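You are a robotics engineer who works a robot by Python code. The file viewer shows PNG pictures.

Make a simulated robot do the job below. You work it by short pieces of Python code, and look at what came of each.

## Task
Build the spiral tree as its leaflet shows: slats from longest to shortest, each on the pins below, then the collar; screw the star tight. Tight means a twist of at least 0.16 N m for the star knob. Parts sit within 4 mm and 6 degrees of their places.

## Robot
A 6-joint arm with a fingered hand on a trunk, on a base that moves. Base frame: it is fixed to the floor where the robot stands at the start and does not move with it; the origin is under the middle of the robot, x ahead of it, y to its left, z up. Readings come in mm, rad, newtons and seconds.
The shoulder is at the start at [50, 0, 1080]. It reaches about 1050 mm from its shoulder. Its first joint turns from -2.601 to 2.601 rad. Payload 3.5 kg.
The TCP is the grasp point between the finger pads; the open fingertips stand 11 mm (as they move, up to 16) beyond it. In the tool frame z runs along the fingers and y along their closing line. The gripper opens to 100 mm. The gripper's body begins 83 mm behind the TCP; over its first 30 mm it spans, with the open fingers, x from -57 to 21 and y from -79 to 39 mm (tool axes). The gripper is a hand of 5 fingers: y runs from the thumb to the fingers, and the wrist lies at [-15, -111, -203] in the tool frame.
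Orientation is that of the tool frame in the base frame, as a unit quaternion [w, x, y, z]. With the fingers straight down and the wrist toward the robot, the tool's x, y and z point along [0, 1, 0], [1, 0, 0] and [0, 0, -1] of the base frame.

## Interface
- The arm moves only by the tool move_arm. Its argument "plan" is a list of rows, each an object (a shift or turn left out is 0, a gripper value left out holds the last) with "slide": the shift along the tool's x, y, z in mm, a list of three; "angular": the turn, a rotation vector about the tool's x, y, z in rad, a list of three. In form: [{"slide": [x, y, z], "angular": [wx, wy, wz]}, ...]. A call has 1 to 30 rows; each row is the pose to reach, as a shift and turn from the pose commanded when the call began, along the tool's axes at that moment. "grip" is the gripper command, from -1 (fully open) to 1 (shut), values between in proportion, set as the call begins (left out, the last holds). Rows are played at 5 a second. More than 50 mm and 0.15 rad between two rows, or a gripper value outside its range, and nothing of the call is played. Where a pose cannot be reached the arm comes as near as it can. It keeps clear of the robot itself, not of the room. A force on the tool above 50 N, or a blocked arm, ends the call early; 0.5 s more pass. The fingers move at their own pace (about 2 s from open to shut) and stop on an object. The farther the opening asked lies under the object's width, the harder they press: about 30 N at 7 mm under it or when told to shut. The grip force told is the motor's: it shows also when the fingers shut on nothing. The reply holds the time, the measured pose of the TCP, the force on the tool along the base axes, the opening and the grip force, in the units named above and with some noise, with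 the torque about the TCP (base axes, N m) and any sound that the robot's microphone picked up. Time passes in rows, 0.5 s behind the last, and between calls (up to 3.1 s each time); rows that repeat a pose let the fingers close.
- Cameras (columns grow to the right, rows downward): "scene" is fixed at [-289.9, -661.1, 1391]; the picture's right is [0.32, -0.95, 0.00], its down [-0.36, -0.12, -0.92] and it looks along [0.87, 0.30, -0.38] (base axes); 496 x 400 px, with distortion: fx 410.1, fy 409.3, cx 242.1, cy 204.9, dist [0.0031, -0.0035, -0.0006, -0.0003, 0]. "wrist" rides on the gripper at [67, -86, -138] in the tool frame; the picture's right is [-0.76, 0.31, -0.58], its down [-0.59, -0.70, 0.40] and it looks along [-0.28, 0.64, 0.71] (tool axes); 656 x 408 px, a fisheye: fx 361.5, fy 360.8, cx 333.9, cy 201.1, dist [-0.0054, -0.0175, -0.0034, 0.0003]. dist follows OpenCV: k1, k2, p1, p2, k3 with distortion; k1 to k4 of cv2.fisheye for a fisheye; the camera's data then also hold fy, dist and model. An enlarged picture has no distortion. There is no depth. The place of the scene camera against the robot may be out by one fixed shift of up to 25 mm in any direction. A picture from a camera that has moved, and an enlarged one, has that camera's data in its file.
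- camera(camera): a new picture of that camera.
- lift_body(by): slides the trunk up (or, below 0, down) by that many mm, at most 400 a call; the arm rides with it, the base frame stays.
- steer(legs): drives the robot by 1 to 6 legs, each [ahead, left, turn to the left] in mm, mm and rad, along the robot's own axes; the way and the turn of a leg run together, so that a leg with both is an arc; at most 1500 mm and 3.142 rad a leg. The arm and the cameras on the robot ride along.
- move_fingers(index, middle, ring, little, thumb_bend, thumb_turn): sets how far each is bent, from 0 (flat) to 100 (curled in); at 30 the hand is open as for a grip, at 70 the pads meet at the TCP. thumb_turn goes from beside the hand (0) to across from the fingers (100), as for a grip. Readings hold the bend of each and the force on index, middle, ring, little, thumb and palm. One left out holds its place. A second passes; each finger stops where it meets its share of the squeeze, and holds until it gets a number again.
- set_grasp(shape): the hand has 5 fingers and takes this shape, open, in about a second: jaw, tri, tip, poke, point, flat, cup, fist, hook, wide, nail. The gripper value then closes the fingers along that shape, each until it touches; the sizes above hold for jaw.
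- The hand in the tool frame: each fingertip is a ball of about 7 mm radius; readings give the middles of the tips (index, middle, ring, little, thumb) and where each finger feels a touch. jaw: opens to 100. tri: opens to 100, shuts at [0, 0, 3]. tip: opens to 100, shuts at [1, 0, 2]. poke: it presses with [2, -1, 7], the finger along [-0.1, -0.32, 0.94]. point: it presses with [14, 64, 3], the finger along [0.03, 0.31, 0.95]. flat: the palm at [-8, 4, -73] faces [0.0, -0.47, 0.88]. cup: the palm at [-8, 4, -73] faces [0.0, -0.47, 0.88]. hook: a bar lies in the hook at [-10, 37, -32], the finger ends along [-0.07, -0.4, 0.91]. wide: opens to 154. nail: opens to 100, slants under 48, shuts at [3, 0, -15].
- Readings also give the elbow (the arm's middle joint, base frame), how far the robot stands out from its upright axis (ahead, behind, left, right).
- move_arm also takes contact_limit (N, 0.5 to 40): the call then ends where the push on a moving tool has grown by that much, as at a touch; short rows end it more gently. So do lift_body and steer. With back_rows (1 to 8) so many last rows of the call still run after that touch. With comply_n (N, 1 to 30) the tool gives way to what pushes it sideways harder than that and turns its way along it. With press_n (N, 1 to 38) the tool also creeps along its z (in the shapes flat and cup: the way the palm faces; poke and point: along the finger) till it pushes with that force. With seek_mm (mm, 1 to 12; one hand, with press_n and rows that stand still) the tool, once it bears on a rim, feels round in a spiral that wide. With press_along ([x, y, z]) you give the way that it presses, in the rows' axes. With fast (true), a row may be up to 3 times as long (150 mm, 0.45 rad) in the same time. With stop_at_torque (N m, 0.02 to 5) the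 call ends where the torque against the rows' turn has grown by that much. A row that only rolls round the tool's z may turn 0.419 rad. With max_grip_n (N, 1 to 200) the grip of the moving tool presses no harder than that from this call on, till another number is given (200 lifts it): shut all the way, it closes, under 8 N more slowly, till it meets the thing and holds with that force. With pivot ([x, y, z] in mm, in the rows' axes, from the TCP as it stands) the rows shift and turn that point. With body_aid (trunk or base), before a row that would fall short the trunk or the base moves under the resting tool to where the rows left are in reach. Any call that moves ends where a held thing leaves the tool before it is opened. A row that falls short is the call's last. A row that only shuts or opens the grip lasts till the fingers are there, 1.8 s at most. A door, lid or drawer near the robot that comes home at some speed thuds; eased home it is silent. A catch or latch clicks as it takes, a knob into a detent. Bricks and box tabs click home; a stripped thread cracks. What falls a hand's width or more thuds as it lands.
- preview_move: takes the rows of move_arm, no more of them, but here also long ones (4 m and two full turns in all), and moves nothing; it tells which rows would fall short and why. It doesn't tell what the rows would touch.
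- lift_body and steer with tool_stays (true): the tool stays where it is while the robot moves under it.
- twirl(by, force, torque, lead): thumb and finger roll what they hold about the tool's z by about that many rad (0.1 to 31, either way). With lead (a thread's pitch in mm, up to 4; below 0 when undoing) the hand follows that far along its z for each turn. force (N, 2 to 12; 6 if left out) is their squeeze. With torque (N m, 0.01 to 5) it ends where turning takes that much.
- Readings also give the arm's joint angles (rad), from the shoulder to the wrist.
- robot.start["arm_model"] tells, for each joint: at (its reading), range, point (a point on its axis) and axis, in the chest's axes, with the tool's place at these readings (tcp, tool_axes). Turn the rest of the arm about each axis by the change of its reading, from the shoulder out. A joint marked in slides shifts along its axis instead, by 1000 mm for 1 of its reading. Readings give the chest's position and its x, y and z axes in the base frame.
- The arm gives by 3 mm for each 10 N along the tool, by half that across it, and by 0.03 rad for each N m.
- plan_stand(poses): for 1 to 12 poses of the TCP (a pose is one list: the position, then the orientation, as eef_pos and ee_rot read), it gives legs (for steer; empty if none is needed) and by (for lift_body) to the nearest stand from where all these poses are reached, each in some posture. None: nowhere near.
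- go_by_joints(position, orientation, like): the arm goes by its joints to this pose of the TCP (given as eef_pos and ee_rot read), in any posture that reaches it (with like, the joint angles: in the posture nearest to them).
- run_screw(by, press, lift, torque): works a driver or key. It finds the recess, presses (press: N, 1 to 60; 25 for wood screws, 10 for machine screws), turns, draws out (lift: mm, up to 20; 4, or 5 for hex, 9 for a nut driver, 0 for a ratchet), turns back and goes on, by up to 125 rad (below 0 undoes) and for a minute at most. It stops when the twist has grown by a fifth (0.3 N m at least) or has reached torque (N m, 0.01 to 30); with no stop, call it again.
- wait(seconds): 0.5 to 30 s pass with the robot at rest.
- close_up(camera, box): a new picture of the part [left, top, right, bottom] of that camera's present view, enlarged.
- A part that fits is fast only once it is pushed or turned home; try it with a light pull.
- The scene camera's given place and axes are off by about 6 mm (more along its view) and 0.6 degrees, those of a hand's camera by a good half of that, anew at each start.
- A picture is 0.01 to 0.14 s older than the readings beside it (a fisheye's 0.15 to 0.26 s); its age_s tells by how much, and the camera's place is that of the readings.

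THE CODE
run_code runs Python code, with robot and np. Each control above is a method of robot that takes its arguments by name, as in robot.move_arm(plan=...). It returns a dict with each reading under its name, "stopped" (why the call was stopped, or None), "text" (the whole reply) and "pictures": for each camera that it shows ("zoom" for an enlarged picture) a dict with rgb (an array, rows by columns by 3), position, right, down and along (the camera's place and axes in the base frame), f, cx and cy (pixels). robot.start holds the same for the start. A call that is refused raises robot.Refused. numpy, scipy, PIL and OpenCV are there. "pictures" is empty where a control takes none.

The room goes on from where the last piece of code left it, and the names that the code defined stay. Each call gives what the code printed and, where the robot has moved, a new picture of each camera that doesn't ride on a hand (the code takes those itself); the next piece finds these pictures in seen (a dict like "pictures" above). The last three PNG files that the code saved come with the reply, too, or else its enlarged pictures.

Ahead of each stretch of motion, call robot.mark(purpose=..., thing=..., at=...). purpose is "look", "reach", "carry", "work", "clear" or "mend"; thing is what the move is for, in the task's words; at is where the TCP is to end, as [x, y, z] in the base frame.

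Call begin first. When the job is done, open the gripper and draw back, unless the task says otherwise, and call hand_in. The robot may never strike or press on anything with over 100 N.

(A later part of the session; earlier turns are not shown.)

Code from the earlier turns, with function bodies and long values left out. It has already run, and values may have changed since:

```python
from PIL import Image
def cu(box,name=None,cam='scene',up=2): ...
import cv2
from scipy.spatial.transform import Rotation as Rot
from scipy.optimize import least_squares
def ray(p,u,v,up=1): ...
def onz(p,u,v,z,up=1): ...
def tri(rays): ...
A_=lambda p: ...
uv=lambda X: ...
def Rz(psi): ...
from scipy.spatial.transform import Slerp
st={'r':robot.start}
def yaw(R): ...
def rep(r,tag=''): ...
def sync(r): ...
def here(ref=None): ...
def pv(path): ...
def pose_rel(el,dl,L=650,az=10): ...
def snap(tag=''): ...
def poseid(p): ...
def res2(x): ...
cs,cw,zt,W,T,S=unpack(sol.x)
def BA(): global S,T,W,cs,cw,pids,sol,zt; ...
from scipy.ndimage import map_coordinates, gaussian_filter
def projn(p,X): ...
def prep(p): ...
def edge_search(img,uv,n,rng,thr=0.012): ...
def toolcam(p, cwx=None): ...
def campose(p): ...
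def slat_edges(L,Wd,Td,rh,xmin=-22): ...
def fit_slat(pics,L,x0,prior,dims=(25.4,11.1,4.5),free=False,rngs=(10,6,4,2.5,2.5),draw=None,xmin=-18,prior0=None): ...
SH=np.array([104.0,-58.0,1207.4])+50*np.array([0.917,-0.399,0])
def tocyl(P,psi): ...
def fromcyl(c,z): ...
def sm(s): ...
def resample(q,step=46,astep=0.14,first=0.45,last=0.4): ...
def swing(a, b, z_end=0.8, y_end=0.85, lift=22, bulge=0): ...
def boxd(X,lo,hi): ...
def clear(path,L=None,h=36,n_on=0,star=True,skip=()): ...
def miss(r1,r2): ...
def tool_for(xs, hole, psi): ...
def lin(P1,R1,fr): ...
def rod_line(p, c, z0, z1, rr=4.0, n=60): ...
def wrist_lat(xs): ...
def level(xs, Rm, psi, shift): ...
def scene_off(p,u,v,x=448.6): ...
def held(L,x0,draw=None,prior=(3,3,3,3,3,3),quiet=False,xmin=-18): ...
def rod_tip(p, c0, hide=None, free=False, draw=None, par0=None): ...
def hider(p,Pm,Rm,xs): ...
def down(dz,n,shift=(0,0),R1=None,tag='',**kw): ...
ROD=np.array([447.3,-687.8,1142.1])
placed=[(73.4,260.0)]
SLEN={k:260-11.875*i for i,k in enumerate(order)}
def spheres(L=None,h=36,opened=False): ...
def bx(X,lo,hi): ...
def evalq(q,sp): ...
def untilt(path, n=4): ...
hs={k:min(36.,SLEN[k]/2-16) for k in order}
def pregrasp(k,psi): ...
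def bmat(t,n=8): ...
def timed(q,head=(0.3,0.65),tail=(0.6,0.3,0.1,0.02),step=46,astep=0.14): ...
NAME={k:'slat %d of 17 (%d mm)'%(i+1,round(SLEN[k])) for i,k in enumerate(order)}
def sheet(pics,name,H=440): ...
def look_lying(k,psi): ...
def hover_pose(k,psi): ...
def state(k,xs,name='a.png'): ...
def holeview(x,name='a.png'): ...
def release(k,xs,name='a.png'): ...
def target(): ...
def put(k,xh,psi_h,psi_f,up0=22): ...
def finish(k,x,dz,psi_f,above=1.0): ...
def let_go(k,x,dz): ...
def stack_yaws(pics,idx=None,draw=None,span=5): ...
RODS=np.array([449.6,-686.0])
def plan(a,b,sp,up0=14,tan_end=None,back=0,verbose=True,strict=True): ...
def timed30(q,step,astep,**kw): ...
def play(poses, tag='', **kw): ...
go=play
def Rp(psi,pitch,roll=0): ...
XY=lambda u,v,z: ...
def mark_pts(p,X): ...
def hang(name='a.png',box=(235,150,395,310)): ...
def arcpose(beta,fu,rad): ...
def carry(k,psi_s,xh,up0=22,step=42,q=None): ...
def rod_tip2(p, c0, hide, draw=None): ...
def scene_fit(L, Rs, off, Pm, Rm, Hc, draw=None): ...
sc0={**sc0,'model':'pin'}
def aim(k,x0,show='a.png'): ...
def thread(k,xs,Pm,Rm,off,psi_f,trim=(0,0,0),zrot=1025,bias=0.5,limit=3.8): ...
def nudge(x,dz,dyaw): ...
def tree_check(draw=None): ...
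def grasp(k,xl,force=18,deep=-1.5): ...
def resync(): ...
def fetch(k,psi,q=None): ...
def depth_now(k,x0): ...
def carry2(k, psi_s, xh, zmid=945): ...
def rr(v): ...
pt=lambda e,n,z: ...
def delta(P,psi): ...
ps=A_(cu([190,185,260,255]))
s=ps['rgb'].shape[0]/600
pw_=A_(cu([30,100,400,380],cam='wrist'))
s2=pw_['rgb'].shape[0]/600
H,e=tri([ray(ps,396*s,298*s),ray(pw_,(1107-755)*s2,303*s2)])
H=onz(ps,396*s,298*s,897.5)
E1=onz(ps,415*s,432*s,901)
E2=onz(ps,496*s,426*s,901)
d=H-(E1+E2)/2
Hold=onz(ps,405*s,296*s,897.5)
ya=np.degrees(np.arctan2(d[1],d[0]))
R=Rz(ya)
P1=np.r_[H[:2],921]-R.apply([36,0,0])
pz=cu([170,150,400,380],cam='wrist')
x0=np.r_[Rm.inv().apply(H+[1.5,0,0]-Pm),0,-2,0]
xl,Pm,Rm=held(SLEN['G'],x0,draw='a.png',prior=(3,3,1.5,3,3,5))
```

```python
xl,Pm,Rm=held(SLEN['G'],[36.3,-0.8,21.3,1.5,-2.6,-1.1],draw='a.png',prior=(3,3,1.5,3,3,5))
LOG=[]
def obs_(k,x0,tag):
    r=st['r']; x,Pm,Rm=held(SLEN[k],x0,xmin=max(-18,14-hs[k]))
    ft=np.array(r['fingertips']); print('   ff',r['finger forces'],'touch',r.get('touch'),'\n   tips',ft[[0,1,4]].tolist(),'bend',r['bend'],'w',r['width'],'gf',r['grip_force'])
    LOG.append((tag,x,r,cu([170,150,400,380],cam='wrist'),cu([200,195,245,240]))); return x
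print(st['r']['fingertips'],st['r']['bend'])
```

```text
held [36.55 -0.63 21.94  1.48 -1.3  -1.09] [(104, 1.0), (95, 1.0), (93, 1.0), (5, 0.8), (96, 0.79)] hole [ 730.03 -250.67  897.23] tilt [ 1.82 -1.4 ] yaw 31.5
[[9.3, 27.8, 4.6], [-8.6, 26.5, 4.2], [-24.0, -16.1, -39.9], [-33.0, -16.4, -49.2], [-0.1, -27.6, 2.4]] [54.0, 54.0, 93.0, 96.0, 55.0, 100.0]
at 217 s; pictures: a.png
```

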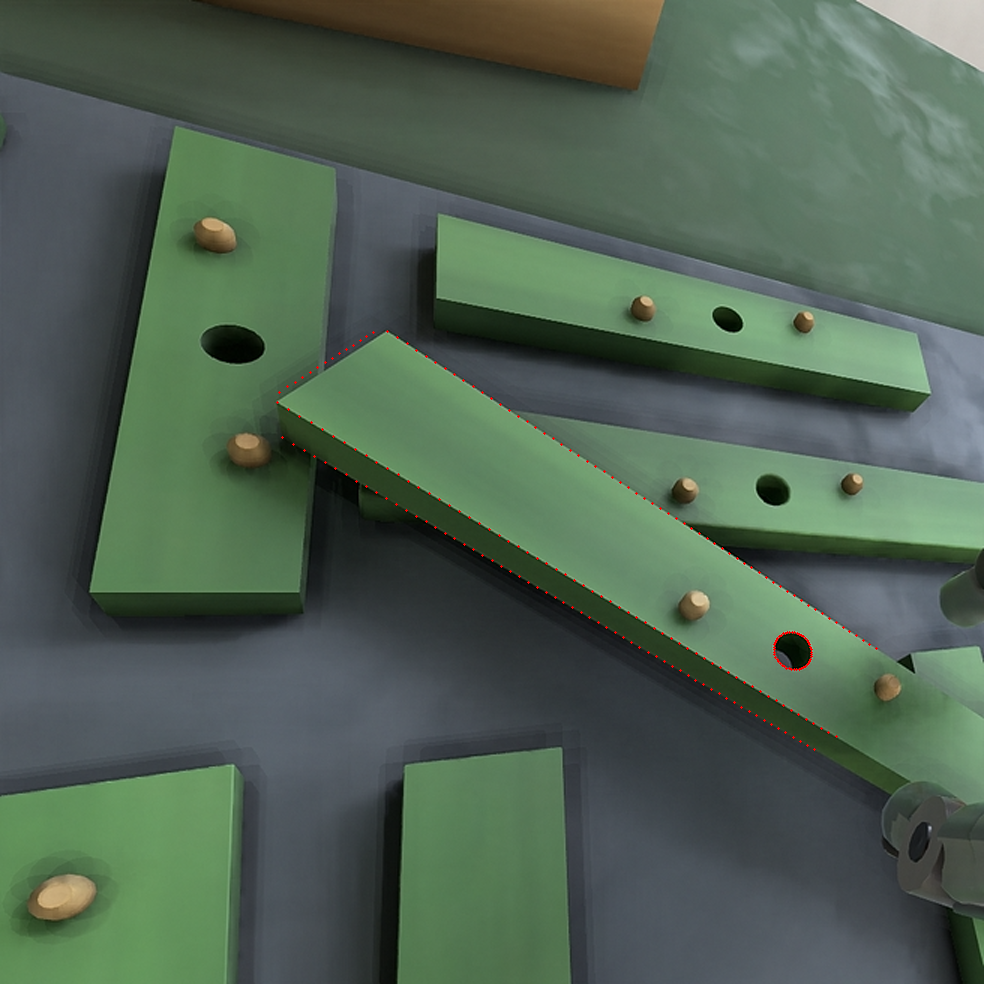

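```python
k='G'; xl=np.array([36.55,-0.63,21.9,1.5,-2.0,-1.1])
R1=st['R']*Rot.from_rotvec(np.radians(xl[3:6])); P1=st['P']+st['R'].apply(xl[:3])-R1.apply([36.3,-0.6,-3.0])
P0=st['P'].copy(); sl=Slerp([0,1],Rot.concatenate([st['R'],R1]))
rows=[(np.r_[P0[:2]+(P1-P0)[:2]*fh,P0[2]+(P1-P0)[2]*fz],sl(fh)) for fh,fz in [(0.8,0.25),(1,0.58),(1,0.82),(1,0.94),(1,1)]]
r=play(rows,'down'); x1=obs_(k,[36.3,-0.6,-3,0,0,0],'down')
r=play([(st['P'],st['R'])],'grip',grip=1,max_grip_n=18); x2=obs_(k,x1,'grip')
sheet([LOG[-2][4],LOG[-1][4]],'a.png',H=600); sheet([LOG[-2][3],LOG[-1][3]],'b.png',H=600)
```

```text
down t 218.4 P [ 698.4 -269.1  898.1] dP [-2.07  0.33  1.76] dR [-0.07 -0.17 -0.02] yaw 31.6 F [-0.1, 0.6, -1.2] T [-0.01, -0.03, -0.01] w 38.0 gf 0.0 
held [36.14 -0.65 -0.96  0.33 -0.22  0.91] [(95, 1.0), (98, 1.0), (97, 1.0), (14, 1.0), (88, 0.62)] hole [ 730.58 -251.32  896.37] tilt [ 1.64 -2.12] yaw 30.7
   ff [0.1, 0.0, 0.0, 0.0, 0.0, 0.1] touch None 
   tips [[9.3, 27.8, 4.6], [-8.6, 26.5, 4.2], [-0.1, -27.6, 2.4]] bend [54.0, 54.0, 93.0, 96.0, 55.0, 100.0] w 38.0 gf 0.0
grip t 219.7 P [ 698.4 -269.1  898.2] dP [-2.07  0.33  1.86] dR [-0.07 -0.17 -0.02] yaw 31.6 F [-0.9, -0.4, 0.1] T [-0.03, 0.03, 0.0] w 21.4 gf 18.2 
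held [36.29 -0.63 -2.44  1.58 -0.07  1.23] [(94, 1.0), (98, 1.0), (97, 1.0), (14, 1.0), (79, 0.61)] hole [ 730.7  -251.18  897.95] tilt [ 2.89 -2.02] yaw 30.4
   ff [7.1, 8.8, 0.0, 0.1, 15.7, 0.0] touch [[8.5, 14.0, 3.1], [-9.2, 13.5, 4.0], None, None, [-0.1, -12.6, 2.9]] 
   tips [[8.5, 17.9, 3.5], [-8.5, 17.3, 4.6], [0.0, -18.8, 2.9]] bend [62.0, 62.0, 95.0, 98.0, 62.0, 100.0] w 21.4 gf 18.2
at 220 s; pictures: scene, a.png, b.png
```

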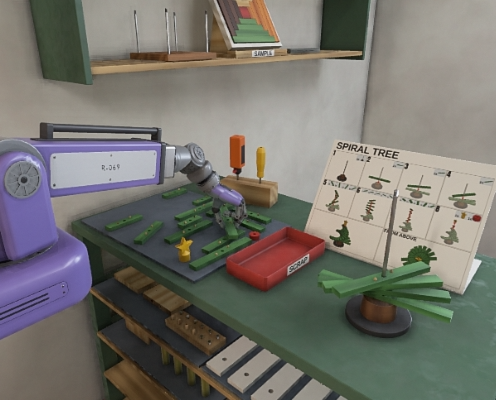

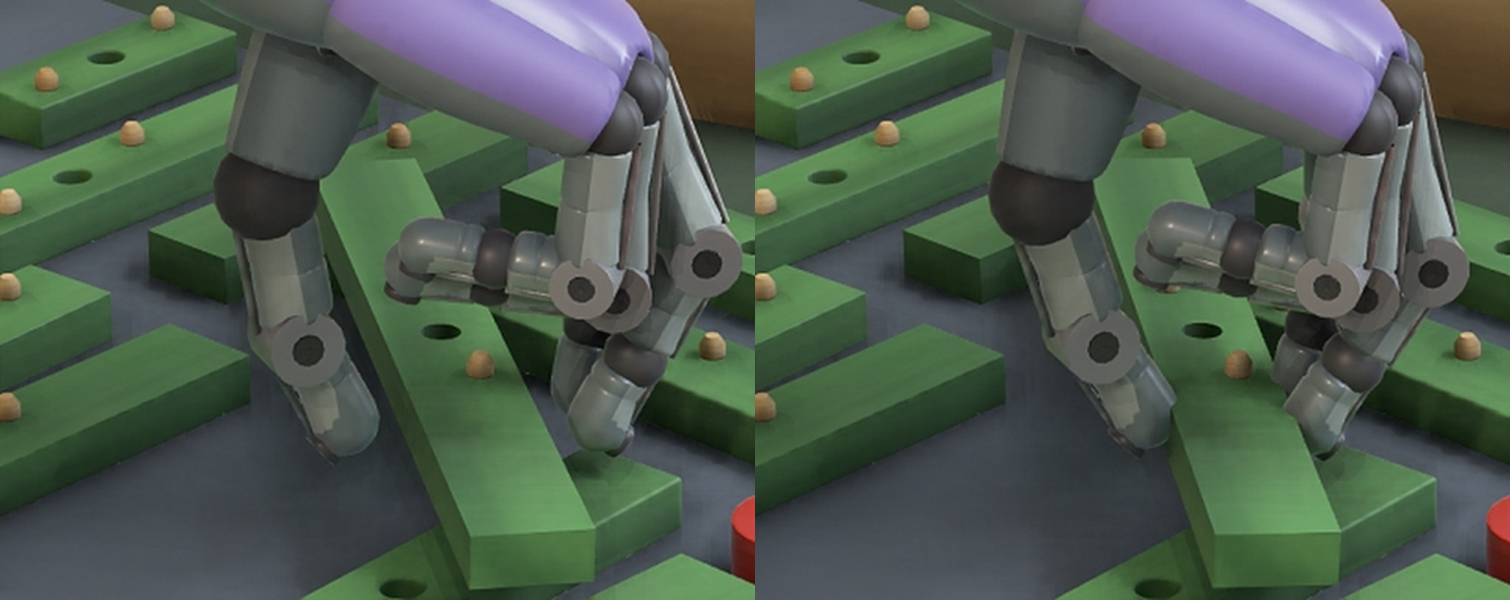

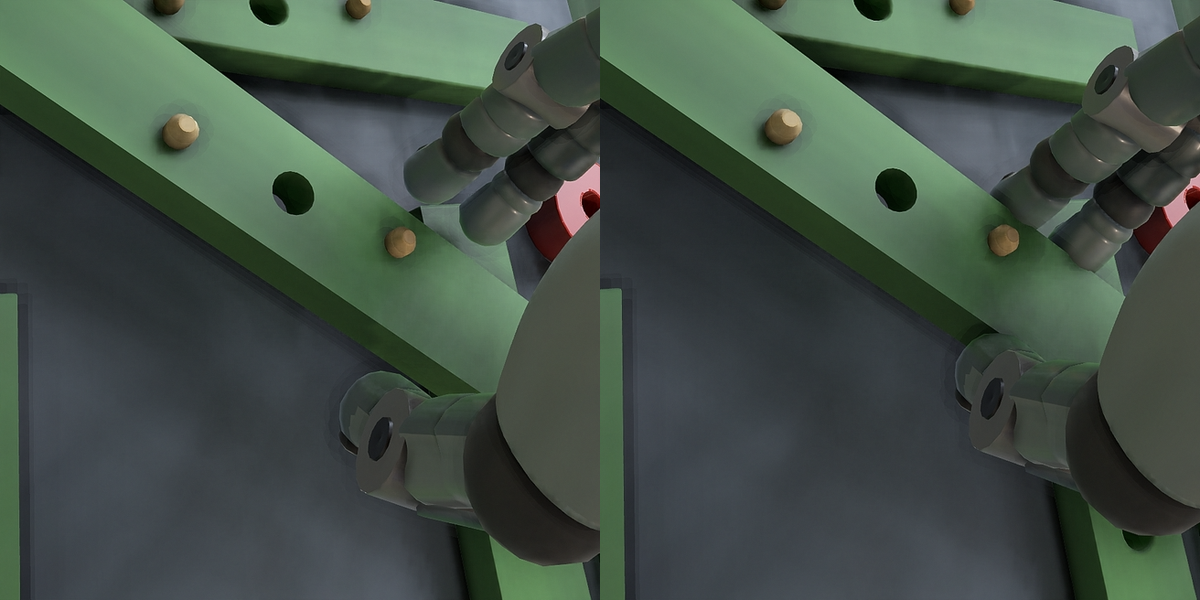

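```python
robot.mark(purpose='carry',thing=NAME['G'],at=[415,-672,973.5])
P0=st['P'].copy()
r=play([(P0+[0,0,2],st['R']),(P0+[0,0,5],st['R']),(P0+[0,0,7],st['R'])],'lift'); x3=obs_(k,x2,'lift')
for i in range(2):
    r=robot.wait(seconds=0.6); rep(r); x3=obs_(k,x3,'wait')
sheet([LOG[-4][4],LOG[-1][4]],'a.png',H=600)
```

```text
lift t 220.9 P [ 698.  -269.1  902.8] dP [-2.47  0.33 -0.54] dR [-0.07 -0.17 -0.02] yaw 31.6 F [0.0, -0.3, 0.0] T [-0.02, -0.02, -0.06] w 18.7 gf 18.1 
held [36.48  1.27 -1.74  2.41  0.7   1.84] [(93, 1.0), (99, 1.0), (98, 0.99), (4, 0.5), (91, 0.77)] hole [ 731.44 -253.27  905.16] tilt [ 3.74 -1.32] yaw 29.7
   ff [7.6, 10.0, 0.1, 0.0, 17.6, 0.0] touch [[8.6, 12.3, 4.2], [-8.6, 13.3, 4.4], None, None, [-0.6, -13.5, 3.5]] 
   tips [[9.2, 18.5, 3.5], [-8.5, 17.3, 4.6], [0.0, -18.8, 2.9]] bend [62.0, 62.0, 100.0, 100.0, 62.0, 100.0] w 18.7 gf 18.1
 t 221.5 P [ 699.1 -269.9  903.1] dP [-1.37 -0.47 -0.24] dR [-0.07 -0.17 -0.02] yaw 31.6 F [-1.1, -0.2, -0.4] T [-0.01, -0.01, -0.01] w 18.7 gf 18.3 
held [36.4   1.31 -1.59  2.13  0.15  2.31] [(93, 1.0), (99, 1.0), (98, 1.0), (11, 0.91), (90, 0.73)] hole [ 731.95 -252.94  903.66] tilt [ 3.42 -1.91] yaw 29.2
   ff [7.7, 10.0, 0.1, 0.1, 17.7, 0.0] touch [[8.2, 13.2, 4.0], [-8.5, 12.5, 4.4], None, None, [-0.3, -12.9, 3.3]] 
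   tips [[9.2, 18.5, 3.5], [-8.5, 17.3, 4.6], [0.0, -18.8, 2.9]] bend [62.0, 62.0, 100.0, 100.0, 62.0, 100.0] w 18.7 gf 18.3
 t 222.1 P [ 699.1 -269.9  903.1] dP [-1.37 -0.47 -0.24] dR [-0.07 -0.17 -0.02] yaw 31.6 F [-0.3, -0.7, 0.0] T [-0.02, 0.04, 0.01] w 18.7 gf 18.4 
held [36.43  1.31 -1.61  2.21  0.43  2.13] [(93, 1.0), (99, 1.0), (98, 1.0), (6, 0.17), (90, 0.7)] hole [ 731.97 -252.92  903.68] tilt [ 3.51 -1.63] yaw 29.3
   ff [7.8, 10.0, 0.0, 0.1, 17.7, 0.1] touch [[8.8, 12.8, 4.1], [-8.9, 13.6, 3.8], None, None, [0.1, -13.2, 2.7]] 
   tips [[9.2, 18.5, 3.5], [-8.5, 17.3, 4.6], [0.0, -18.8, 2.9]] bend [62.0, 62.0, 100.0, 100.0, 62.0, 100.0] w 18.7 gf 18.4
at 222 s; pictures: scene, a.png
```

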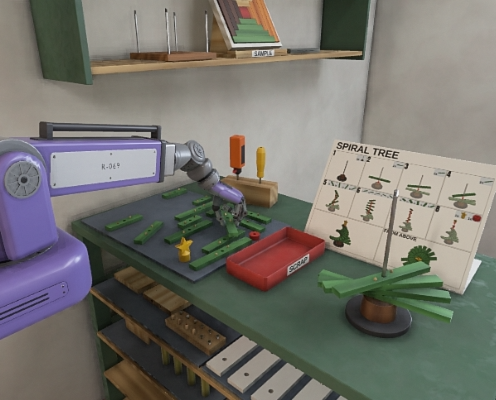

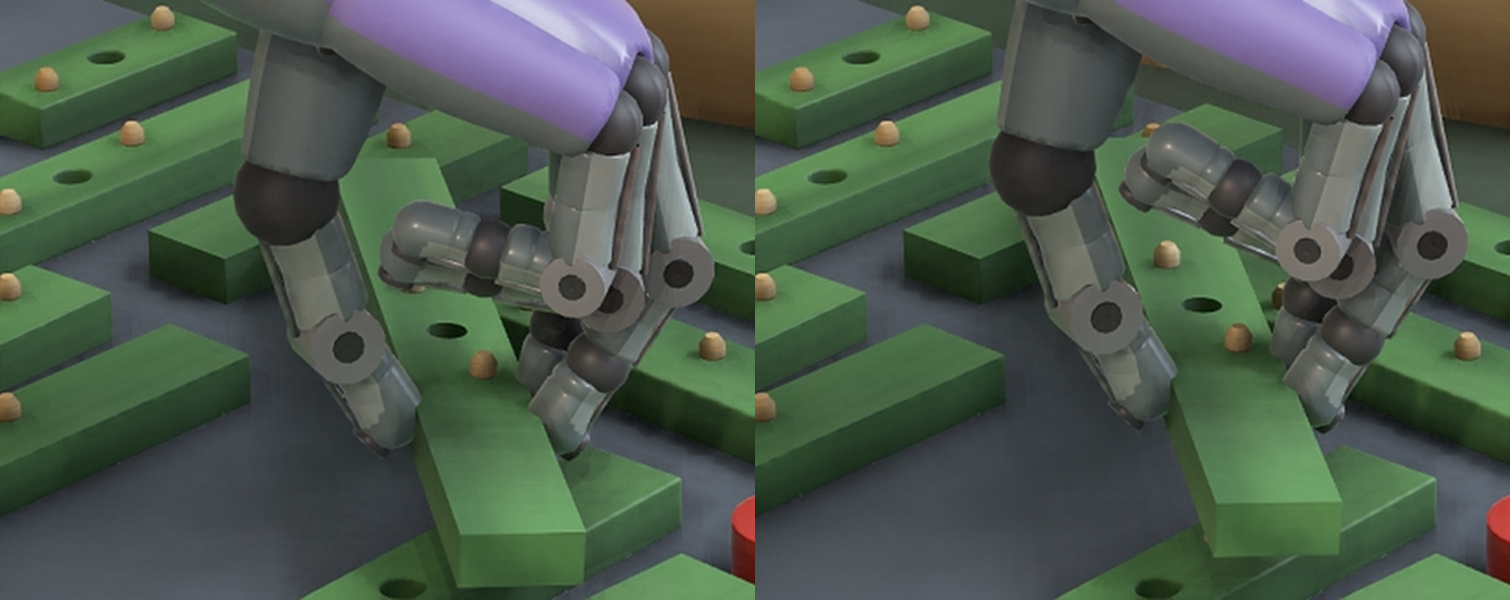

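```python
def smooth_rows(q,vmax=42,amax=11,wmax=4.8,dmax=2.5,v0=0,v1=0):
    # rows with bounded speed, turn rate, wrist rate and acceleration (per row)
    sc_=np.array([1,1,1,2.5]); d=np.linalg.norm(np.diff(q,axis=0)*sc_,axis=1); s=np.r_[0,np.cumsum(d+1e-9)]
    ss=np.linspace(0,s[-1],max(20,int(s[-1]/1.0))); Q=np.array([np.interp(ss,s,q[:,j]) for j in range(4)]).T
    Qs=np.array([gaussian_filter(np.r_[2*Q[0,j]-Q[30:0:-1,j],Q[:,j],2*Q[-1,j]-Q[-2:-32:-1,j]],4)[30:-30] for j in range(4)]).T if len(Q)>40 else Q
    Q=Qs; h=ss[1]; T=np.gradient(Q,h,axis=0); K=np.linalg.norm(np.gradient(T*sc_,h,axis=0),axis=1)
    dl=np.array([delta(p[:3],p[3]) for p in Q]); Td=np.abs(np.gradient(np.degrees(np.unwrap(np.radians(dl))),h))
    v=np.minimum.reduce([vmax/(np.linalg.norm(T[:,:3],axis=1)+1e-6),wmax/(np.abs(T[:,3])+1e-6),dmax/(Td+1e-6),np.sqrt(amax/(K+1e-6))]); v[0]=v0; v[-1]=v1
    for i in range(1,len(v)): v[i]=min(v[i],np.sqrt(v[i-1]**2+2*amax*h))
    for i in range(len(v)-2,-1,-1): v[i]=min(v[i],np.sqrt(v[i+1]**2+2*amax*h))
    t=np.r_[0,np.cumsum(2*h/(v[1:]+v[:-1]))]; n=int(np.ceil(t[-1])); tt=np.arange(1,n+1)/n*t[-1]
    return [(o[:3],Rz(o[3])) for o in np.array([np.interp(tt,t,Q[:,j]) for j in range(4)]).T]
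xh=x3; k='G'; psi_h=-26.9+xh[5]*0.7
a=here(); b=[*(np.r_[ROD[:2],0]-Rz(psi_h).apply([xh[0],xh[1],0]))[:2],1187.5,psi_h]
q=plan(a,b,spheres(SLEN[k],hs[k]+0.5),up0=14)
path=untilt(smooth_rows(q)); print(len(path),[round(np.linalg.norm(b_[0]-a_[0])) for a_,b_ in zip([(st['P'],0)]+path,path)])
r=go(path,'carry'); print(r['finger forces'],r.get('touch'))
if not r['stopped']: xs,Pm,Rm,off,ok=aim('G',xh); print(ok)
```

```text
plan cost 813 len 806 {'rod': 23, 'tray': 25, 'mat': 17, 'in': 12, 'pitch': 28}  
19 [5, 12, 17, 27, 37, 40, 41, 41, 41, 41, 41, 41, 41, 41, 41, 35, 25, 15, 5]
carry t 226.4 P [ 411.  -671.2 1185.5] dP [-3.96 -0.21 -2.  ] dR [ 0.27  0.17 -0.14] yaw -25.5 F [0.5, 0.1, -0.3] T [-0.02, 0.0, 0.02] w 18.7 gf 18.4 
[7.0, 10.7, 0.0, 0.0, 17.7, 0.0] [[8.1, 13.1, 3.7], [-9.9, 12.3, 3.2], None, None, [-0.7, -13.9, 2.5]]
held [35.83  0.17 -0.36  1.2  -1.67  1.4 ] [(93, 0.99), (98, 1.0), (97, 1.0), (3, 0.67), (86, 0.72)] hole [ 443.95 -689.43 1185.69] tilt [ 1.28 -1.85] yaw -26.9
tip [ 446.14 -689.77] (np.float64(2.3), np.float64(2.15), np.float64(2.2), 0.67, 0.58) wrist off [-2.19  0.34 43.62] scene shift [-0.59 -1.45] (159, 279) left [-0.08 -0.08] => off [-2.65 -0.15 42.32]
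True
at 226 s; pictures: scene, a.png
```

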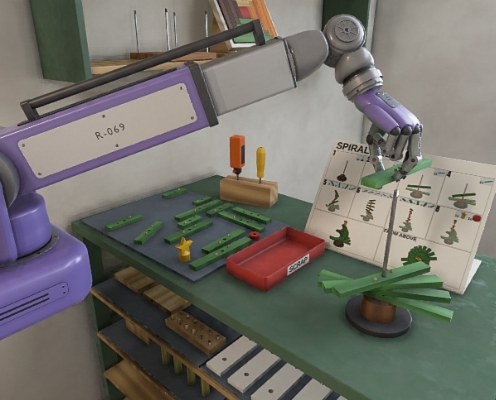

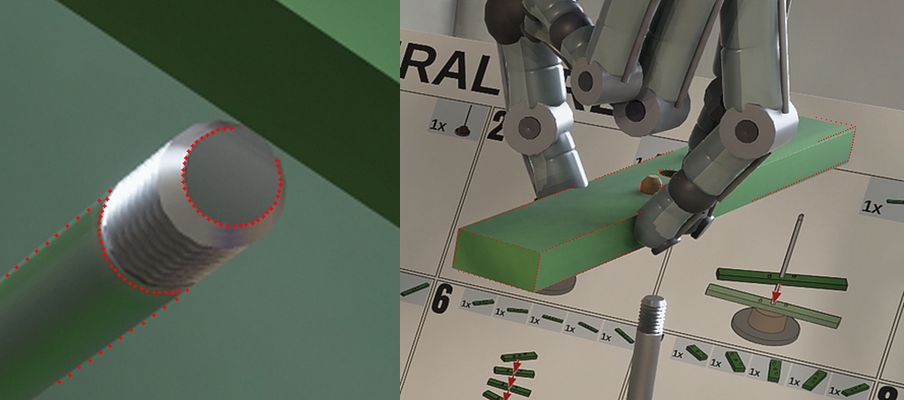

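```python
r=robot.wait(seconds=0.5); rep(r)
xs,Pm,Rm,off,ok=aim('G',xs); print(ok)
```

```text
t 226.9 P [ 412.9 -673.9 1186.5] dP [-2.06 -2.91 -1.  ] dR [ 0.27  0.17 -0.14] yaw -25.5 F [-0.3, 0.3, 0.9] T [0.01, -0.01, -0.07] w 18.7 gf 17.7 
held [35.82  0.18 -0.34  1.19 -1.6   1.36] [(94, 0.98), (98, 1.0), (97, 1.0), (5, 0.4), (86, 0.71)] hole [ 444.36 -689.99 1185.99] tilt [ 1.26 -1.77] yaw -26.8
tip [ 446.04 -690.17] (np.float64(2.65), np.float64(2.5), np.float64(2.55), 0.67, 0.59) wrist off [-1.67  0.18 44.27] scene shift [-0.94 -1.64] (148, 279) left [-0.22 -0.04] => off [-2.21 -0.52 42.75]
True
at 227 s; pictures: scene, a.png
```

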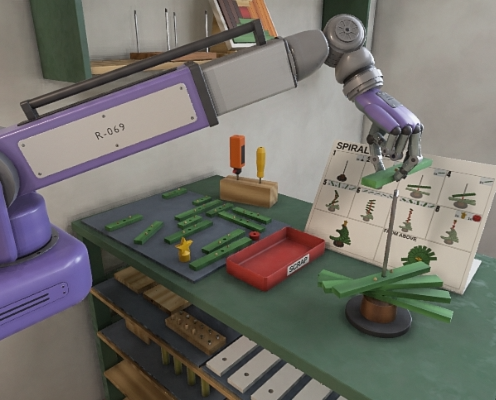

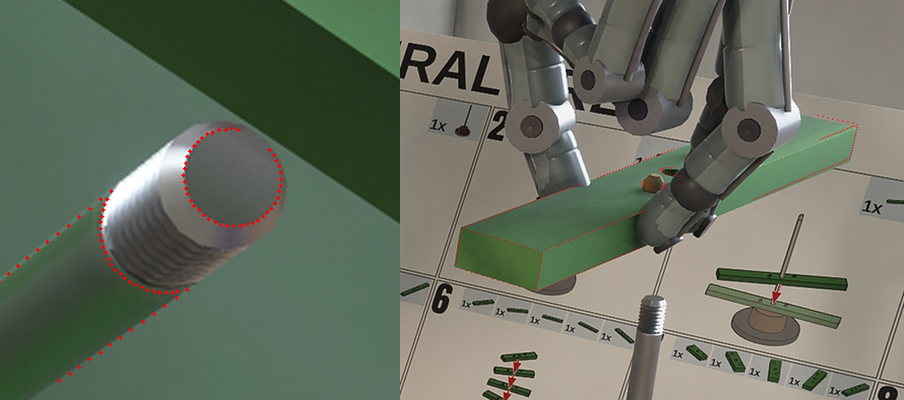

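```python
r=thread('G',xs,Pm,Rm,off,-26.9)
x,dz,tl,ya=state('G',xs); print(r['finger forces'])
```

```text
above 1.3 twist -0.3
thread t 236.5 P [ 415.  -671.4  974.7] dP [-2.21 -0.94 -1.69] dR [ 0.28 -0.03 -0.06] yaw -25.5 F [-1.1, -1.1, 1.6] T [-0.02, -0.01, -0.03] w 19.5 gf 17.8 
held [35.19  0.18 -3.01 -0.01  0.65  2.94] [(90, 0.98), (100, 1.0), (97, 1.0), (14, 1.0), (82, 0.68)] hole [ 447.18 -687.05  979.4 ] tilt [-0.92  2.36] yaw -28.3
over seat 5.6
[7.8, 10.6, 0.1, 0.0, 17.2, 0.0]
at 237 s; pictures: scene, a.png
```

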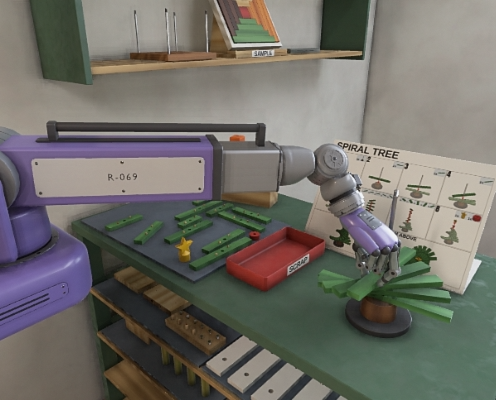

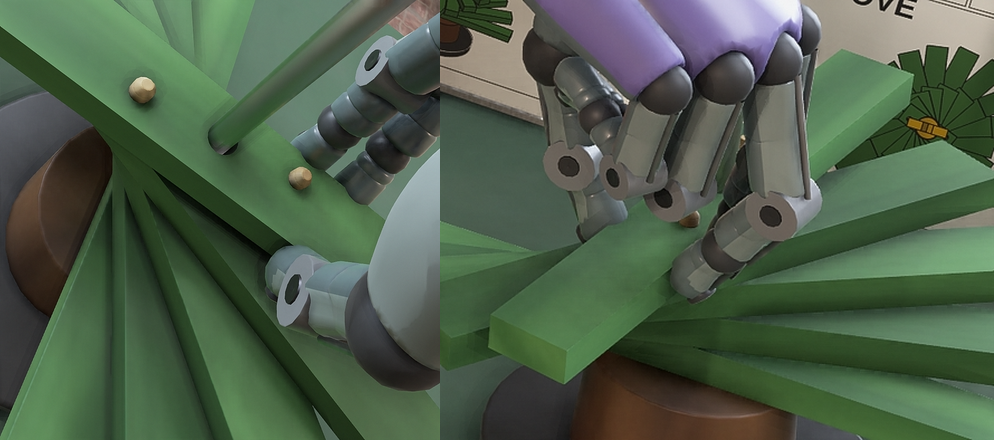

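```python
ps_=cu([345,245,435,317]); sheet([ps_],'a.png',H=800)
ps2=A_(ps_)
im=np.asarray(ps_['rgb']).astype('uint8').copy()
def outline(p,L,ya,z,pitch=0,c=None):
    R=Rz(ya)*Rot.from_euler('y',pitch,degrees=True); c=np.r_[RODS[:2],z] if c is None else c
    return projn(p,c+R.apply([[sx*L/2,sy*12.7,t] for sx in(-1,1) for sy in (-1,1) for t in (0,11.9)]))
im=cv2.resize(im,None,fx=2,fy=2,interpolation=cv2.INTER_CUBIC)
for ya_,col in [(-28.3,(255,0,0)),(-26.8,(0,0,255))]:
    for u,v in (outline(ps2,212.5,ya_,979.1,2.36)+0.5)*2-0.5: cv2.circle(im,(int(round(u)),int(round(v))),2,col,-1)
for u,v in (outline(ps2,224.4,-46.8,961.5)+0.5)*2-0.5: cv2.circle(im,(int(round(u)),int(round(v))),2,(255,255,0),-1)
Image.fromarray(im).save('a.png'); print(tree_check())
```

```text
stack dev [ 1.1  2.4  1.3 -0. ]
(array([ 74.2,  95.5, 114.4, -46.9]), array([ 1.1,  2.4,  1.3, -0. ]))
at 237 s; pictures: a.png
```

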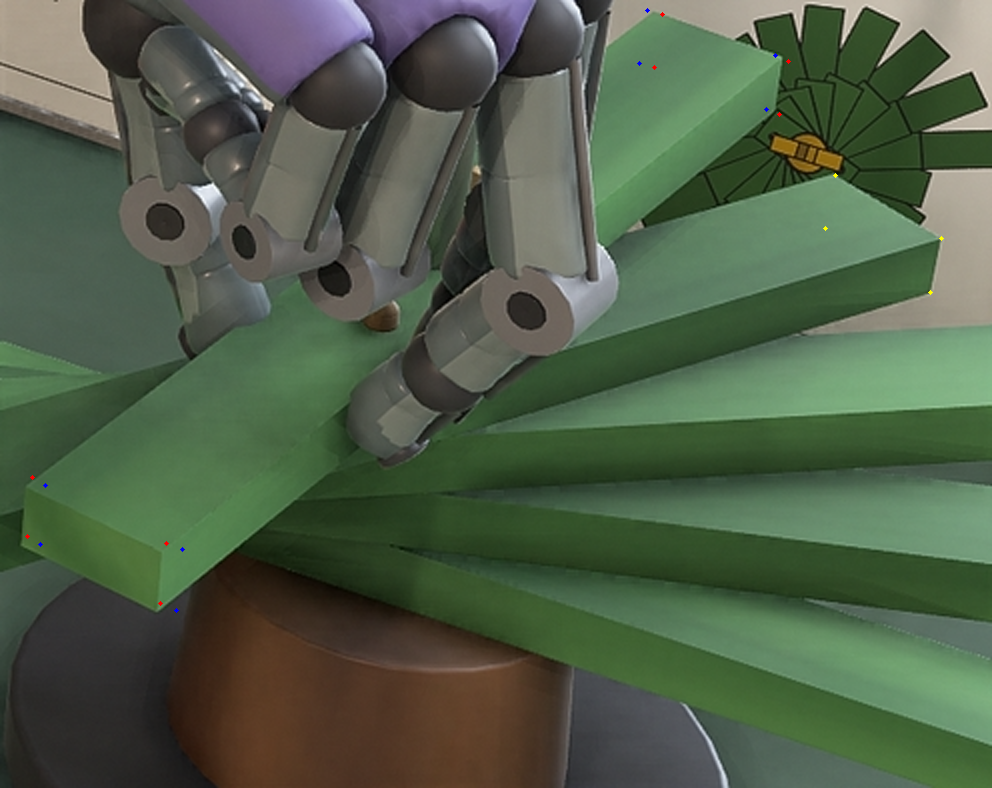

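```python
robot.mark(purpose='carry',thing=NAME['G'],at=st['P'].tolist())
r=nudge(x,-0.6,2.2)
x,dz,tl,ya=state('G',x); print(r['finger forces'])
```

```text
nudge t 238.3 P [ 413.3 -671.6  975.6] dP [-3.35  0.09 -1.39] dR [ 0.38 -0.01 -0.37] yaw -23.6 F [-1.1, -1.9, -0.2] T [0.02, -0.02, -0.05] w 19.5 gf 17.7 
held [35.16  0.57 -2.66  0.01  0.15  3.51] [(90, 0.93), (100, 1.0), (98, 1.0), (14, 1.0), (71, 0.68)] hole [ 448.03 -686.37  978.28] tilt [-0.94  1.75] yaw -27.2
over seat 5.2
[8.1, 10.4, 0.1, 0.0, 16.7, 0.1]
at 238 s; pictures: scene, a.png
```

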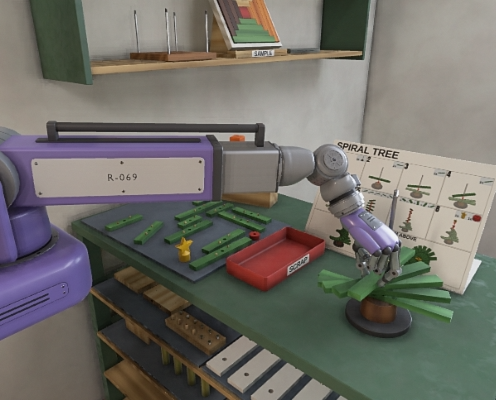

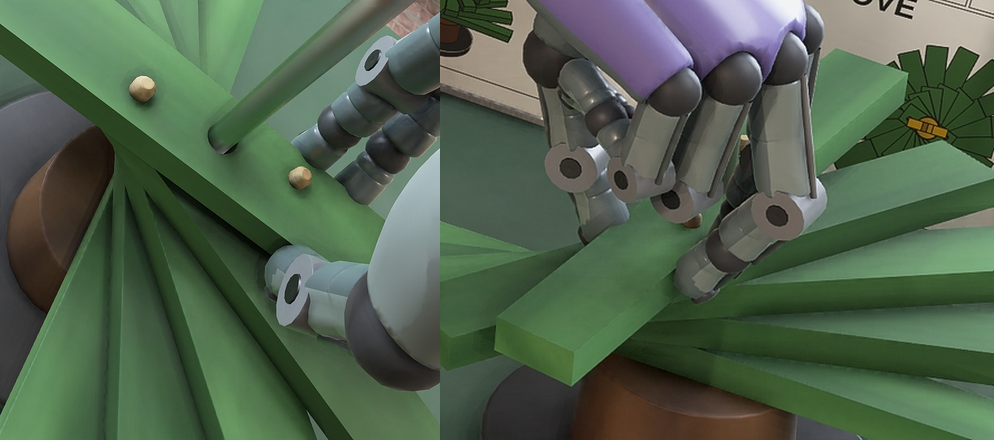

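```python
def settle(x,dz,psi_f,above=1.8,limit=4):
    F=np.array(st['r']['ft_force'][:2]); n=np.linalg.norm(F); sh=np.r_[F/n*min(1.2,n*0.4),0] if n>1.2 else np.zeros(3)
    Pm,Rm=campose(snap()); Pt,Rt=level(x,Rm,psi_f,sh); P0=st['P'].copy(); sl=Slerp([0,1],Rot.concatenate([st['R'],Rt]))
    return go([(P0+(Pt-P0)*f+[0,0,(above-dz)*g],sl(f)) for f,g in [(0.6,0),(1,0.35),(1,0.75),(1,1)]],'settle',contact_limit=limit)
r=settle(x,dz,-26.9)
x,dz,tl,ya=state('G',x); print(r['finger forces'])
```

```text
settle t 239.7 P [ 413.6 -672.4  972.8] dP [-2.59  0.29 -1.79] dR [ 0.07  0.23 -0.33] yaw -23.3 F [0.4, -3.5, -0.4] T [0.02, 0.0, -0.08] w 18.2 gf 18.2 
held [35.92 -0.65 -3.16 -0.49  0.38  2.57] [(91, 0.96), (99, 1.0), (98, 1.0), (14, 1.0), (77, 0.65)] hole [ 446.69 -686.27  976.48] tilt [-0.67  0.32] yaw -25.8
over seat 2.7
[8.7, 9.1, 0.0, 0.1, 15.4, 0.1]
at 240 s; pictures: scene, a.png
```

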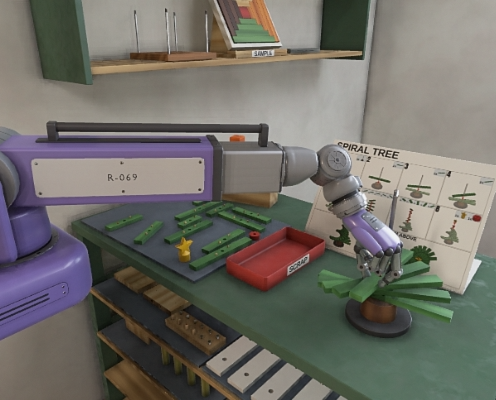

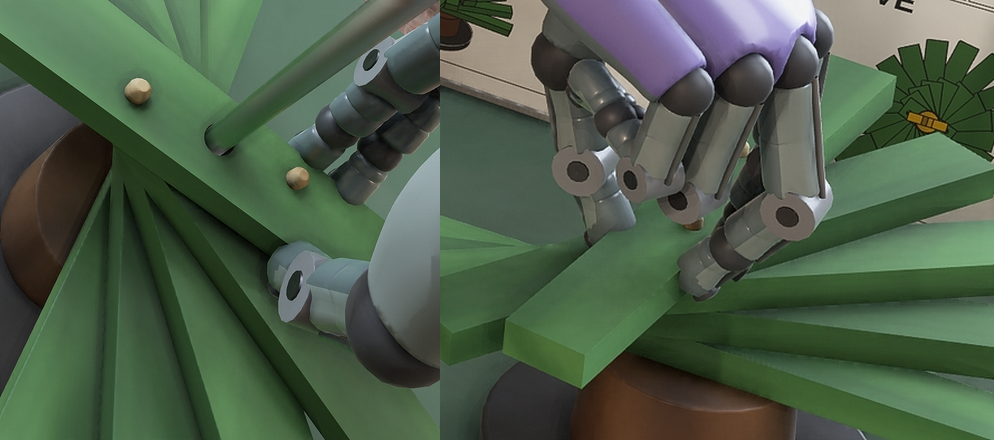

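```python
print(tree_check(draw='a.png')); print(st['r']['text'])
```

```text
stack dev [1.2 2.4 1.3 0.5]
(array([ 74.3,  95.5, 114.4, -46.4]), array([1.2, 2.4, 1.3, 0.5]))
clock: 239.7
eef_pos: [413.6, -672.4, 972.8]
ee_rot: [0.002, 0.979, -0.202, -0.002]
ft_force: [0.4, -3.5, -0.4]
ft_torque: [0.02, 0.0, -0.08]
width: 18.2
grip_force: 18.2
shape: tri
bend: [64.0, 65.0, 100.0, 100.0, 64.0, 100.0]
finger forces: [8.7, 9.1, 0.0, 0.1, 15.4, 0.1]
fingertips: [[9.1, 16.0, 2.6], [-7.3, 14.5, 3.6], [-23.8, -19.4, -55.0], [-32.1, -17.2, -62.1], [-0.5, -18.2, 2.6]]
touch: [[9.2, 11.5, 2.2], [-7.8, 11.1, 3.1], -, -, [-1.8, -13.5, 3.0]]
joint angles: [0.614, 1.515, 0.0, 0.087, -0.567, -1.166, 1.084]
elbow: [388.2, -479.1, 1183.0]
joints allow a turn about the tool's z of: [1.396, -3.142]
trunk travel left (down, up): [-703.0, 7.0]
robot x, y, heading: [102.1, -57.7, -0.407]
stands out: [614.0, 341.0, 315.0, 491.0]
chest position: [104.2, -60.6, 1207.9]
chest axes: [[0.917, -0.399, -0.0005], [0.399, 0.917, 0.0005], [0.0003, -0.0006, 1.0]]
at 240 s; pictures: a.png
```

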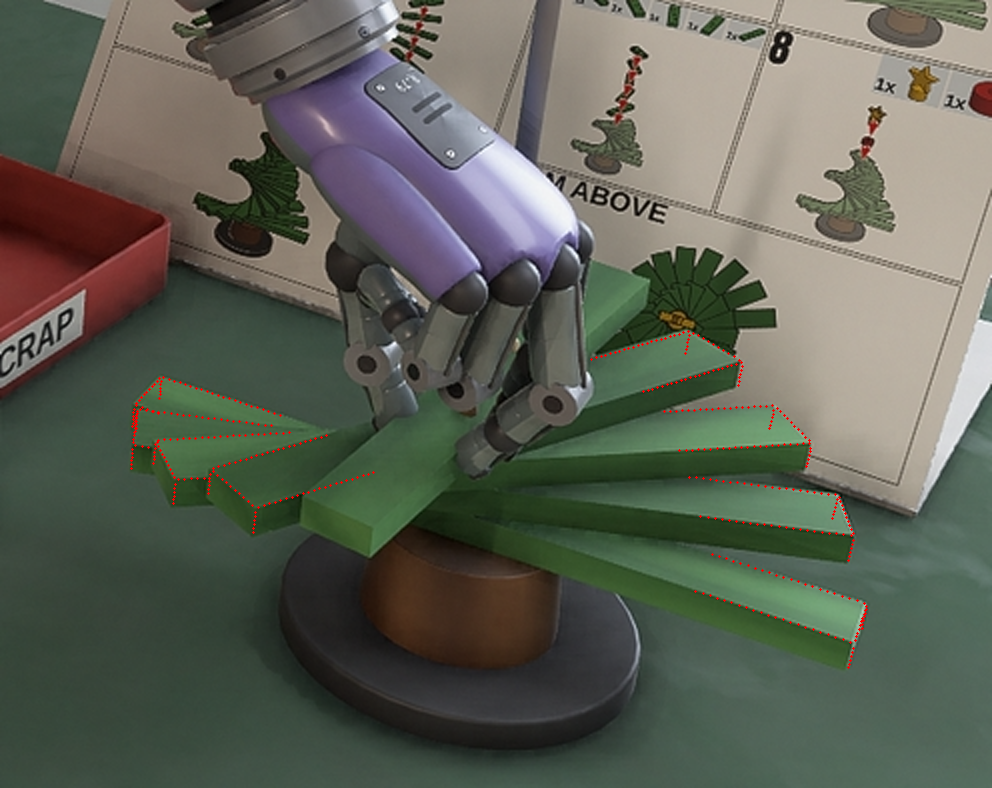

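```python
let_go('G',x,dz); print(tree_check())
```

```text
open t 241.3 P [ 413.6 -672.6  973.3] dP [-2.59  0.09 -1.29] dR [ 0.05  0.12 -0.08] yaw -23.1 F [0.3, 0.1, -0.2] T [0.01, 0.04, -0.02] w 39.1 gf 0.0 
held [36.14  0.49 -1.83 -0.16 -0.62  3.5 ] [(89, 0.99), (99, 1.0), (98, 0.98), (14, 1.0), (80, 0.78)] hole [ 448.59 -687.51  973.54] tilt [-0.42 -0.69] yaw -26.3
over seat 0.8
SEATED G yaw -26.3 nominal -26.9
stack dev [ 0.6  1.8  0.7 -0.2  0.6]
(array([ 73.7 ,  94.9 , 113.8 , -47.1 , -26.34]), array([ 0.6 ,  1.8 ,  0.7 , -0.2 ,  0.56]))
at 241 s; pictures: scene, a.png
```

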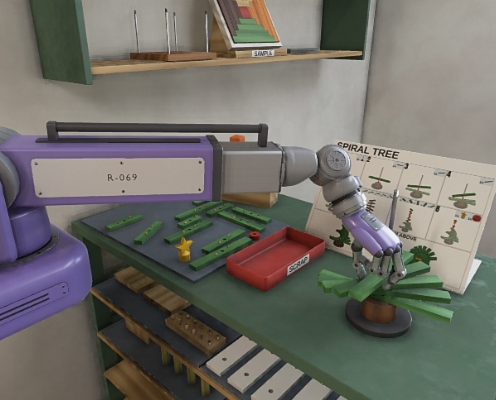

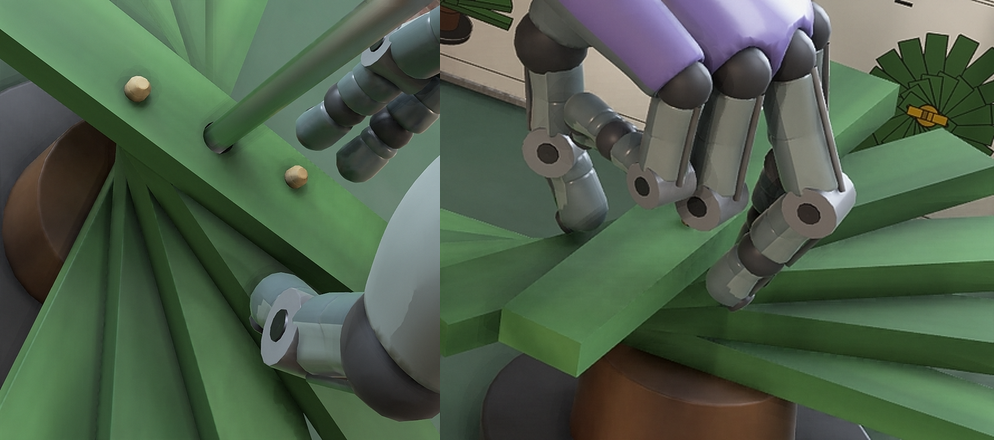

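```python
def update_placed():
    ya,dev=tree_check()
    for i,a in enumerate(ya): placed[i]=(float(a),placed[i][1])
    return dev
update_placed()
resync()
robot.mark(purpose='clear',thing=NAME['G'],at=(st['P']+[-55,24,30]).tolist())
P0=st['P'].copy(); r=play([(P0+[0,0,z],st['R']) for z in (7,19,28)],'up')
r=robot.steer(legs=[[-60,0,0]]); sync(r); print(r['text'])
```

```text
stack dev [ 0.6  1.8  0.7 -0.2  0.7]
up t 242.3 P [ 414.  -672.6 1002.1] dP [-0.12  0.02  0.54] dR [ 0.05  0.12 -0.08] yaw -23.1 F [-0.9, 0.1, 0.2] T [0.02, -0.02, 0.05] w 38.5 gf 0.0 
clock: 243.6
eef_pos: [360.0, -649.3, 1002.1]
ee_rot: [0.002, 0.98, -0.2, -0.001]
ft_force: [-0.9, 0.3, 0.3]
ft_torque: [-0.02, 0.01, 0.0]
width: 38.5
grip_force: 0.0
shape: tri
bend: [55.0, 55.0, 94.0, 96.0, 54.0, 100.0]
finger forces: [0.1, 0.0, 0.1, 0.0, 0.0, 0.0]
fingertips: [[9.5, 25.1, 3.9], [-9.7, 26.0, 4.3], [-24.4, -16.2, -41.9], [-33.4, -16.4, -49.4], [-0.4, -26.3, 3.0]]
joint angles: [0.613, 1.566, 0.0, 0.087, -0.555, -1.206, 1.054]
elbow: [335.8, -457.6, 1207.2]
trunk travel left (down, up): [-703.0, 7.0]
robot x, y, heading: [50.6, -32.3, -0.412]
stands out: [614.0, 348.0, 315.0, 498.0]
chest position: [49.3, -35.8, 1207.0]
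chest axes: [[0.917, -0.399, -0.0003], [0.399, 0.917, 0.0002], [0.0002, -0.0003, 1.0]]
at 244 s; pictures: scene, 610_zoom.png
```

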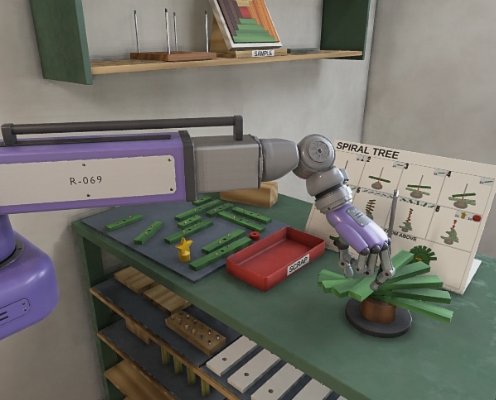

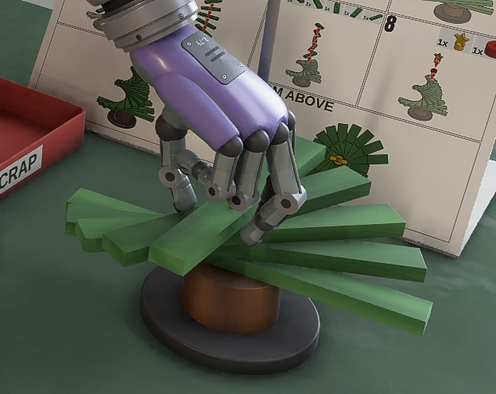

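```python
print(SH); c=np.array(st['r']['chest position']); SH[:]=[c[0]+50*0.917,c[1]-50*0.399,1207]; print(SH)
def lying_scene(ks,draw=None):
    out={}; ims=[]
    for k in ks:
        L=SLEN[k]; x0=np.array(S[k][:3],float); E=[];Tg=[]
        for x in np.linspace(-L/2+1,L/2-1,40):
            for sy in (-1,1): E.append([x,sy*12.7,0]); Tg.append([1,0,0])
        for y in np.linspace(-11,11,12):
            for sx in (-1,1): E.append([sx*L/2,y,0]); Tg.append([0,1,0])
        for a in np.linspace(0,2*np.pi,20,endpoint=False): E.append([4.6*np.cos(a),4.6*np.sin(a),0]); Tg.append([-np.sin(a),np.cos(a),0])
        E=np.array(E,float);Tg=np.array(Tg,float)
        W=lambda x:(Rot.from_euler('z',x[2]).apply(E)+[x[0],x[1],881.5],Rot.from_euler('z',x[2]).apply(Tg))
        u=projn(A_(sc0),W(x0)[0]); lo=u.min(0)-6; hi=u.max(0)+6; ps=cu([int(lo[0]),int(lo[1]),int(hi[0]),int(hi[1])]); p=A_(ps); img=prep(ps); x=x0.copy()
        for rng in (9,5,3,2):
            X,T=W(x); u=projn(p,X); tg=projn(p,X+0.1*T)-u; tg/=np.linalg.norm(tg,axis=1)[:,None]; n=np.stack([-tg[:,1],tg[:,0]],1); d,ok=edge_search(img,u,n,rng); m=u+d[:,None]*n
            f=lambda t:((projn(p,W(t)[0])-m)*n).sum(1)[ok]/0.5
            x=least_squares(lambda t:np.r_[f(t),(t-x0)/[5,5,0.05]],x,loss='cauchy',x_scale=[1,1,0.01]).x
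        out[k]=x; print(k,(x-x0)[:2].round(1),'%.1f'%np.degrees(x[2]-x0[2]),int((np.abs(f(x))<2).sum()),'/',len(E)); ims.append(mark_pts(ps,W(x)[0]))
    if draw: sheet(ims,draw,H=330)
    return out
o=lying_scene(['O','N','L','P'],'a.png')
```

```text
[ 149.85  -77.95 1207.4 ]
[  95.15  -55.75 1207.  ]
O [-0.1  0.4] 0.1 110 / 124
N [0.1 0.4] -0.1 100 / 124
L [-0.5 -0.5] 0.1 86 / 124
P [-0.2 -0.3] 0.2 108 / 124
at 244 s; pictures: a.png
```

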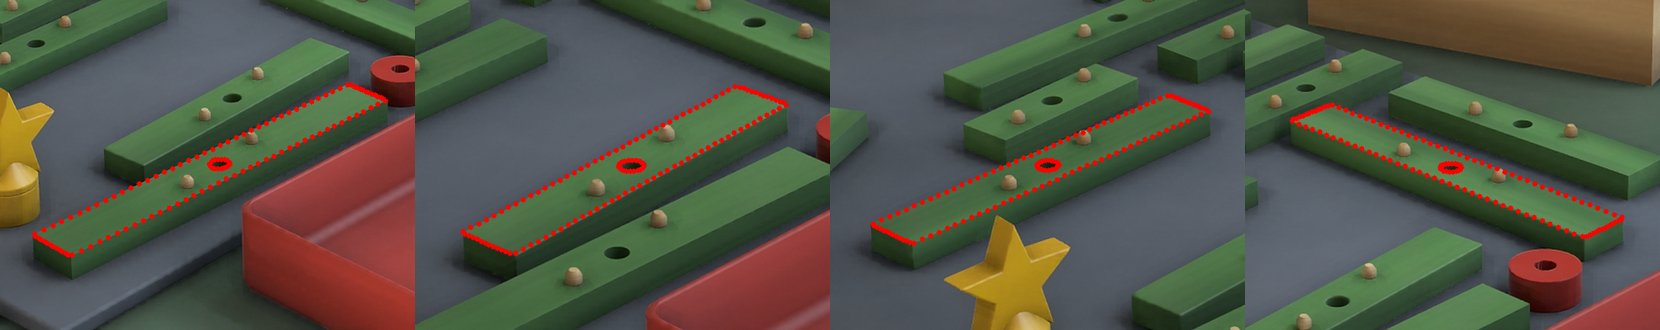

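```python
def fetch(k,psi,q=None,up0=14,grip=0.2):
    resync()
    if q is None: q=plan(here(),pregrasp(k,psi),spheres(),up0=up0,back=3,tan_end=[0,0,1,0])
    path=timed30(q,46,0.135,tail=(0.6,0.28,0.07)); kw={}
    if len(path)>30:
        for f in np.arange(1.03,1.5,0.03):
            path=timed(q,step=49*f,astep=0.148*f,head=(0.25,0.55),tail=(0.55,0.25,0.06)); kw={'fast':True}
            if len(path)<=30: break
    path=untilt(path); robot.mark(purpose='reach',thing=NAME[k],at=[*path[-1][0][:2],881.])
    r=go(path,'reach %d'%len(path),grip=grip,**kw)
    if r['stopped'] or np.linalg.norm(np.array(r['eef_pos'])-st['P'])>8: raise Exception('reach')
    xl,q,pw=look_lying(k,psi)
    if not(len(q)==5 and q[4][0]>60 and q[4][1]>0.6 and q[0][1]>0.7): sheet([pw,snap()],'a.png'); raise Exception('fit')
    return xl
q=plan(here(),pregrasp('O',-24.9),spheres(),up0=5,back=3,tan_end=[0,0,1,0])
print(q[::40].round(0))
```

```text
plan cost 701 len 618 {'tray': -1, 'mat': 6, 'star': 9, 'tree': 22, 'in': 12, 'pitch': 24}  
[[ 360. -649. 1002.  -23.]
 [ 355. -643. 1016.  -23.]
 [ 359. -613. 1035.  -24.]
 [ 382. -568. 1039.  -24.]
 [ 413. -524. 1030.  -24.]
 [ 435. -495. 1021.  -25.]
 [ 443. -484. 1018.  -25.]
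 [ 450. -475. 1015.  -25.]
 [ 465. -453. 1009.  -25.]
 [ 487. -418.  999.  -25.]
 [ 512. -375.  984.  -25.]
 [ 531. -330.  966.  -25.]
 [ 542. -294.  942.  -25.]]
at 244 s; pictures: none, as the robot has not moved
```

```python
pt_=cu([170,220,290,300]); sheet([pt_],'a.png',H=800); p=A_(pt_)
X=[XY(u,v,z) for u,v,z in [(596,-115,902),(650,-115,902),(700,-115,902),(840,-115,902),(596,-85,902),(700,-85,902)]]
R=Rz(-24.9); T=np.array(pregrasp('O',-24.9)[:3]); T[2]=880
tips=T+R.apply([[9,27,4],[-9,27,4],[0,-27,3],[8,38,-25],[-8,38,-25]])
print([uv(t) for t in tips])
sheet([mark_pts(pt_,np.vstack([X,tips]))],'a.png',H=800)
```

```text
[array([617.88, -80.42, 876.  ]), array([599.9 , -79.57, 876.  ]), array([611.44, -26.06, 877.  ]), array([616.37, -91.36, 905.  ]), array([600.38, -90.61, 905.  ])]
at 244 s; pictures: a.png
```

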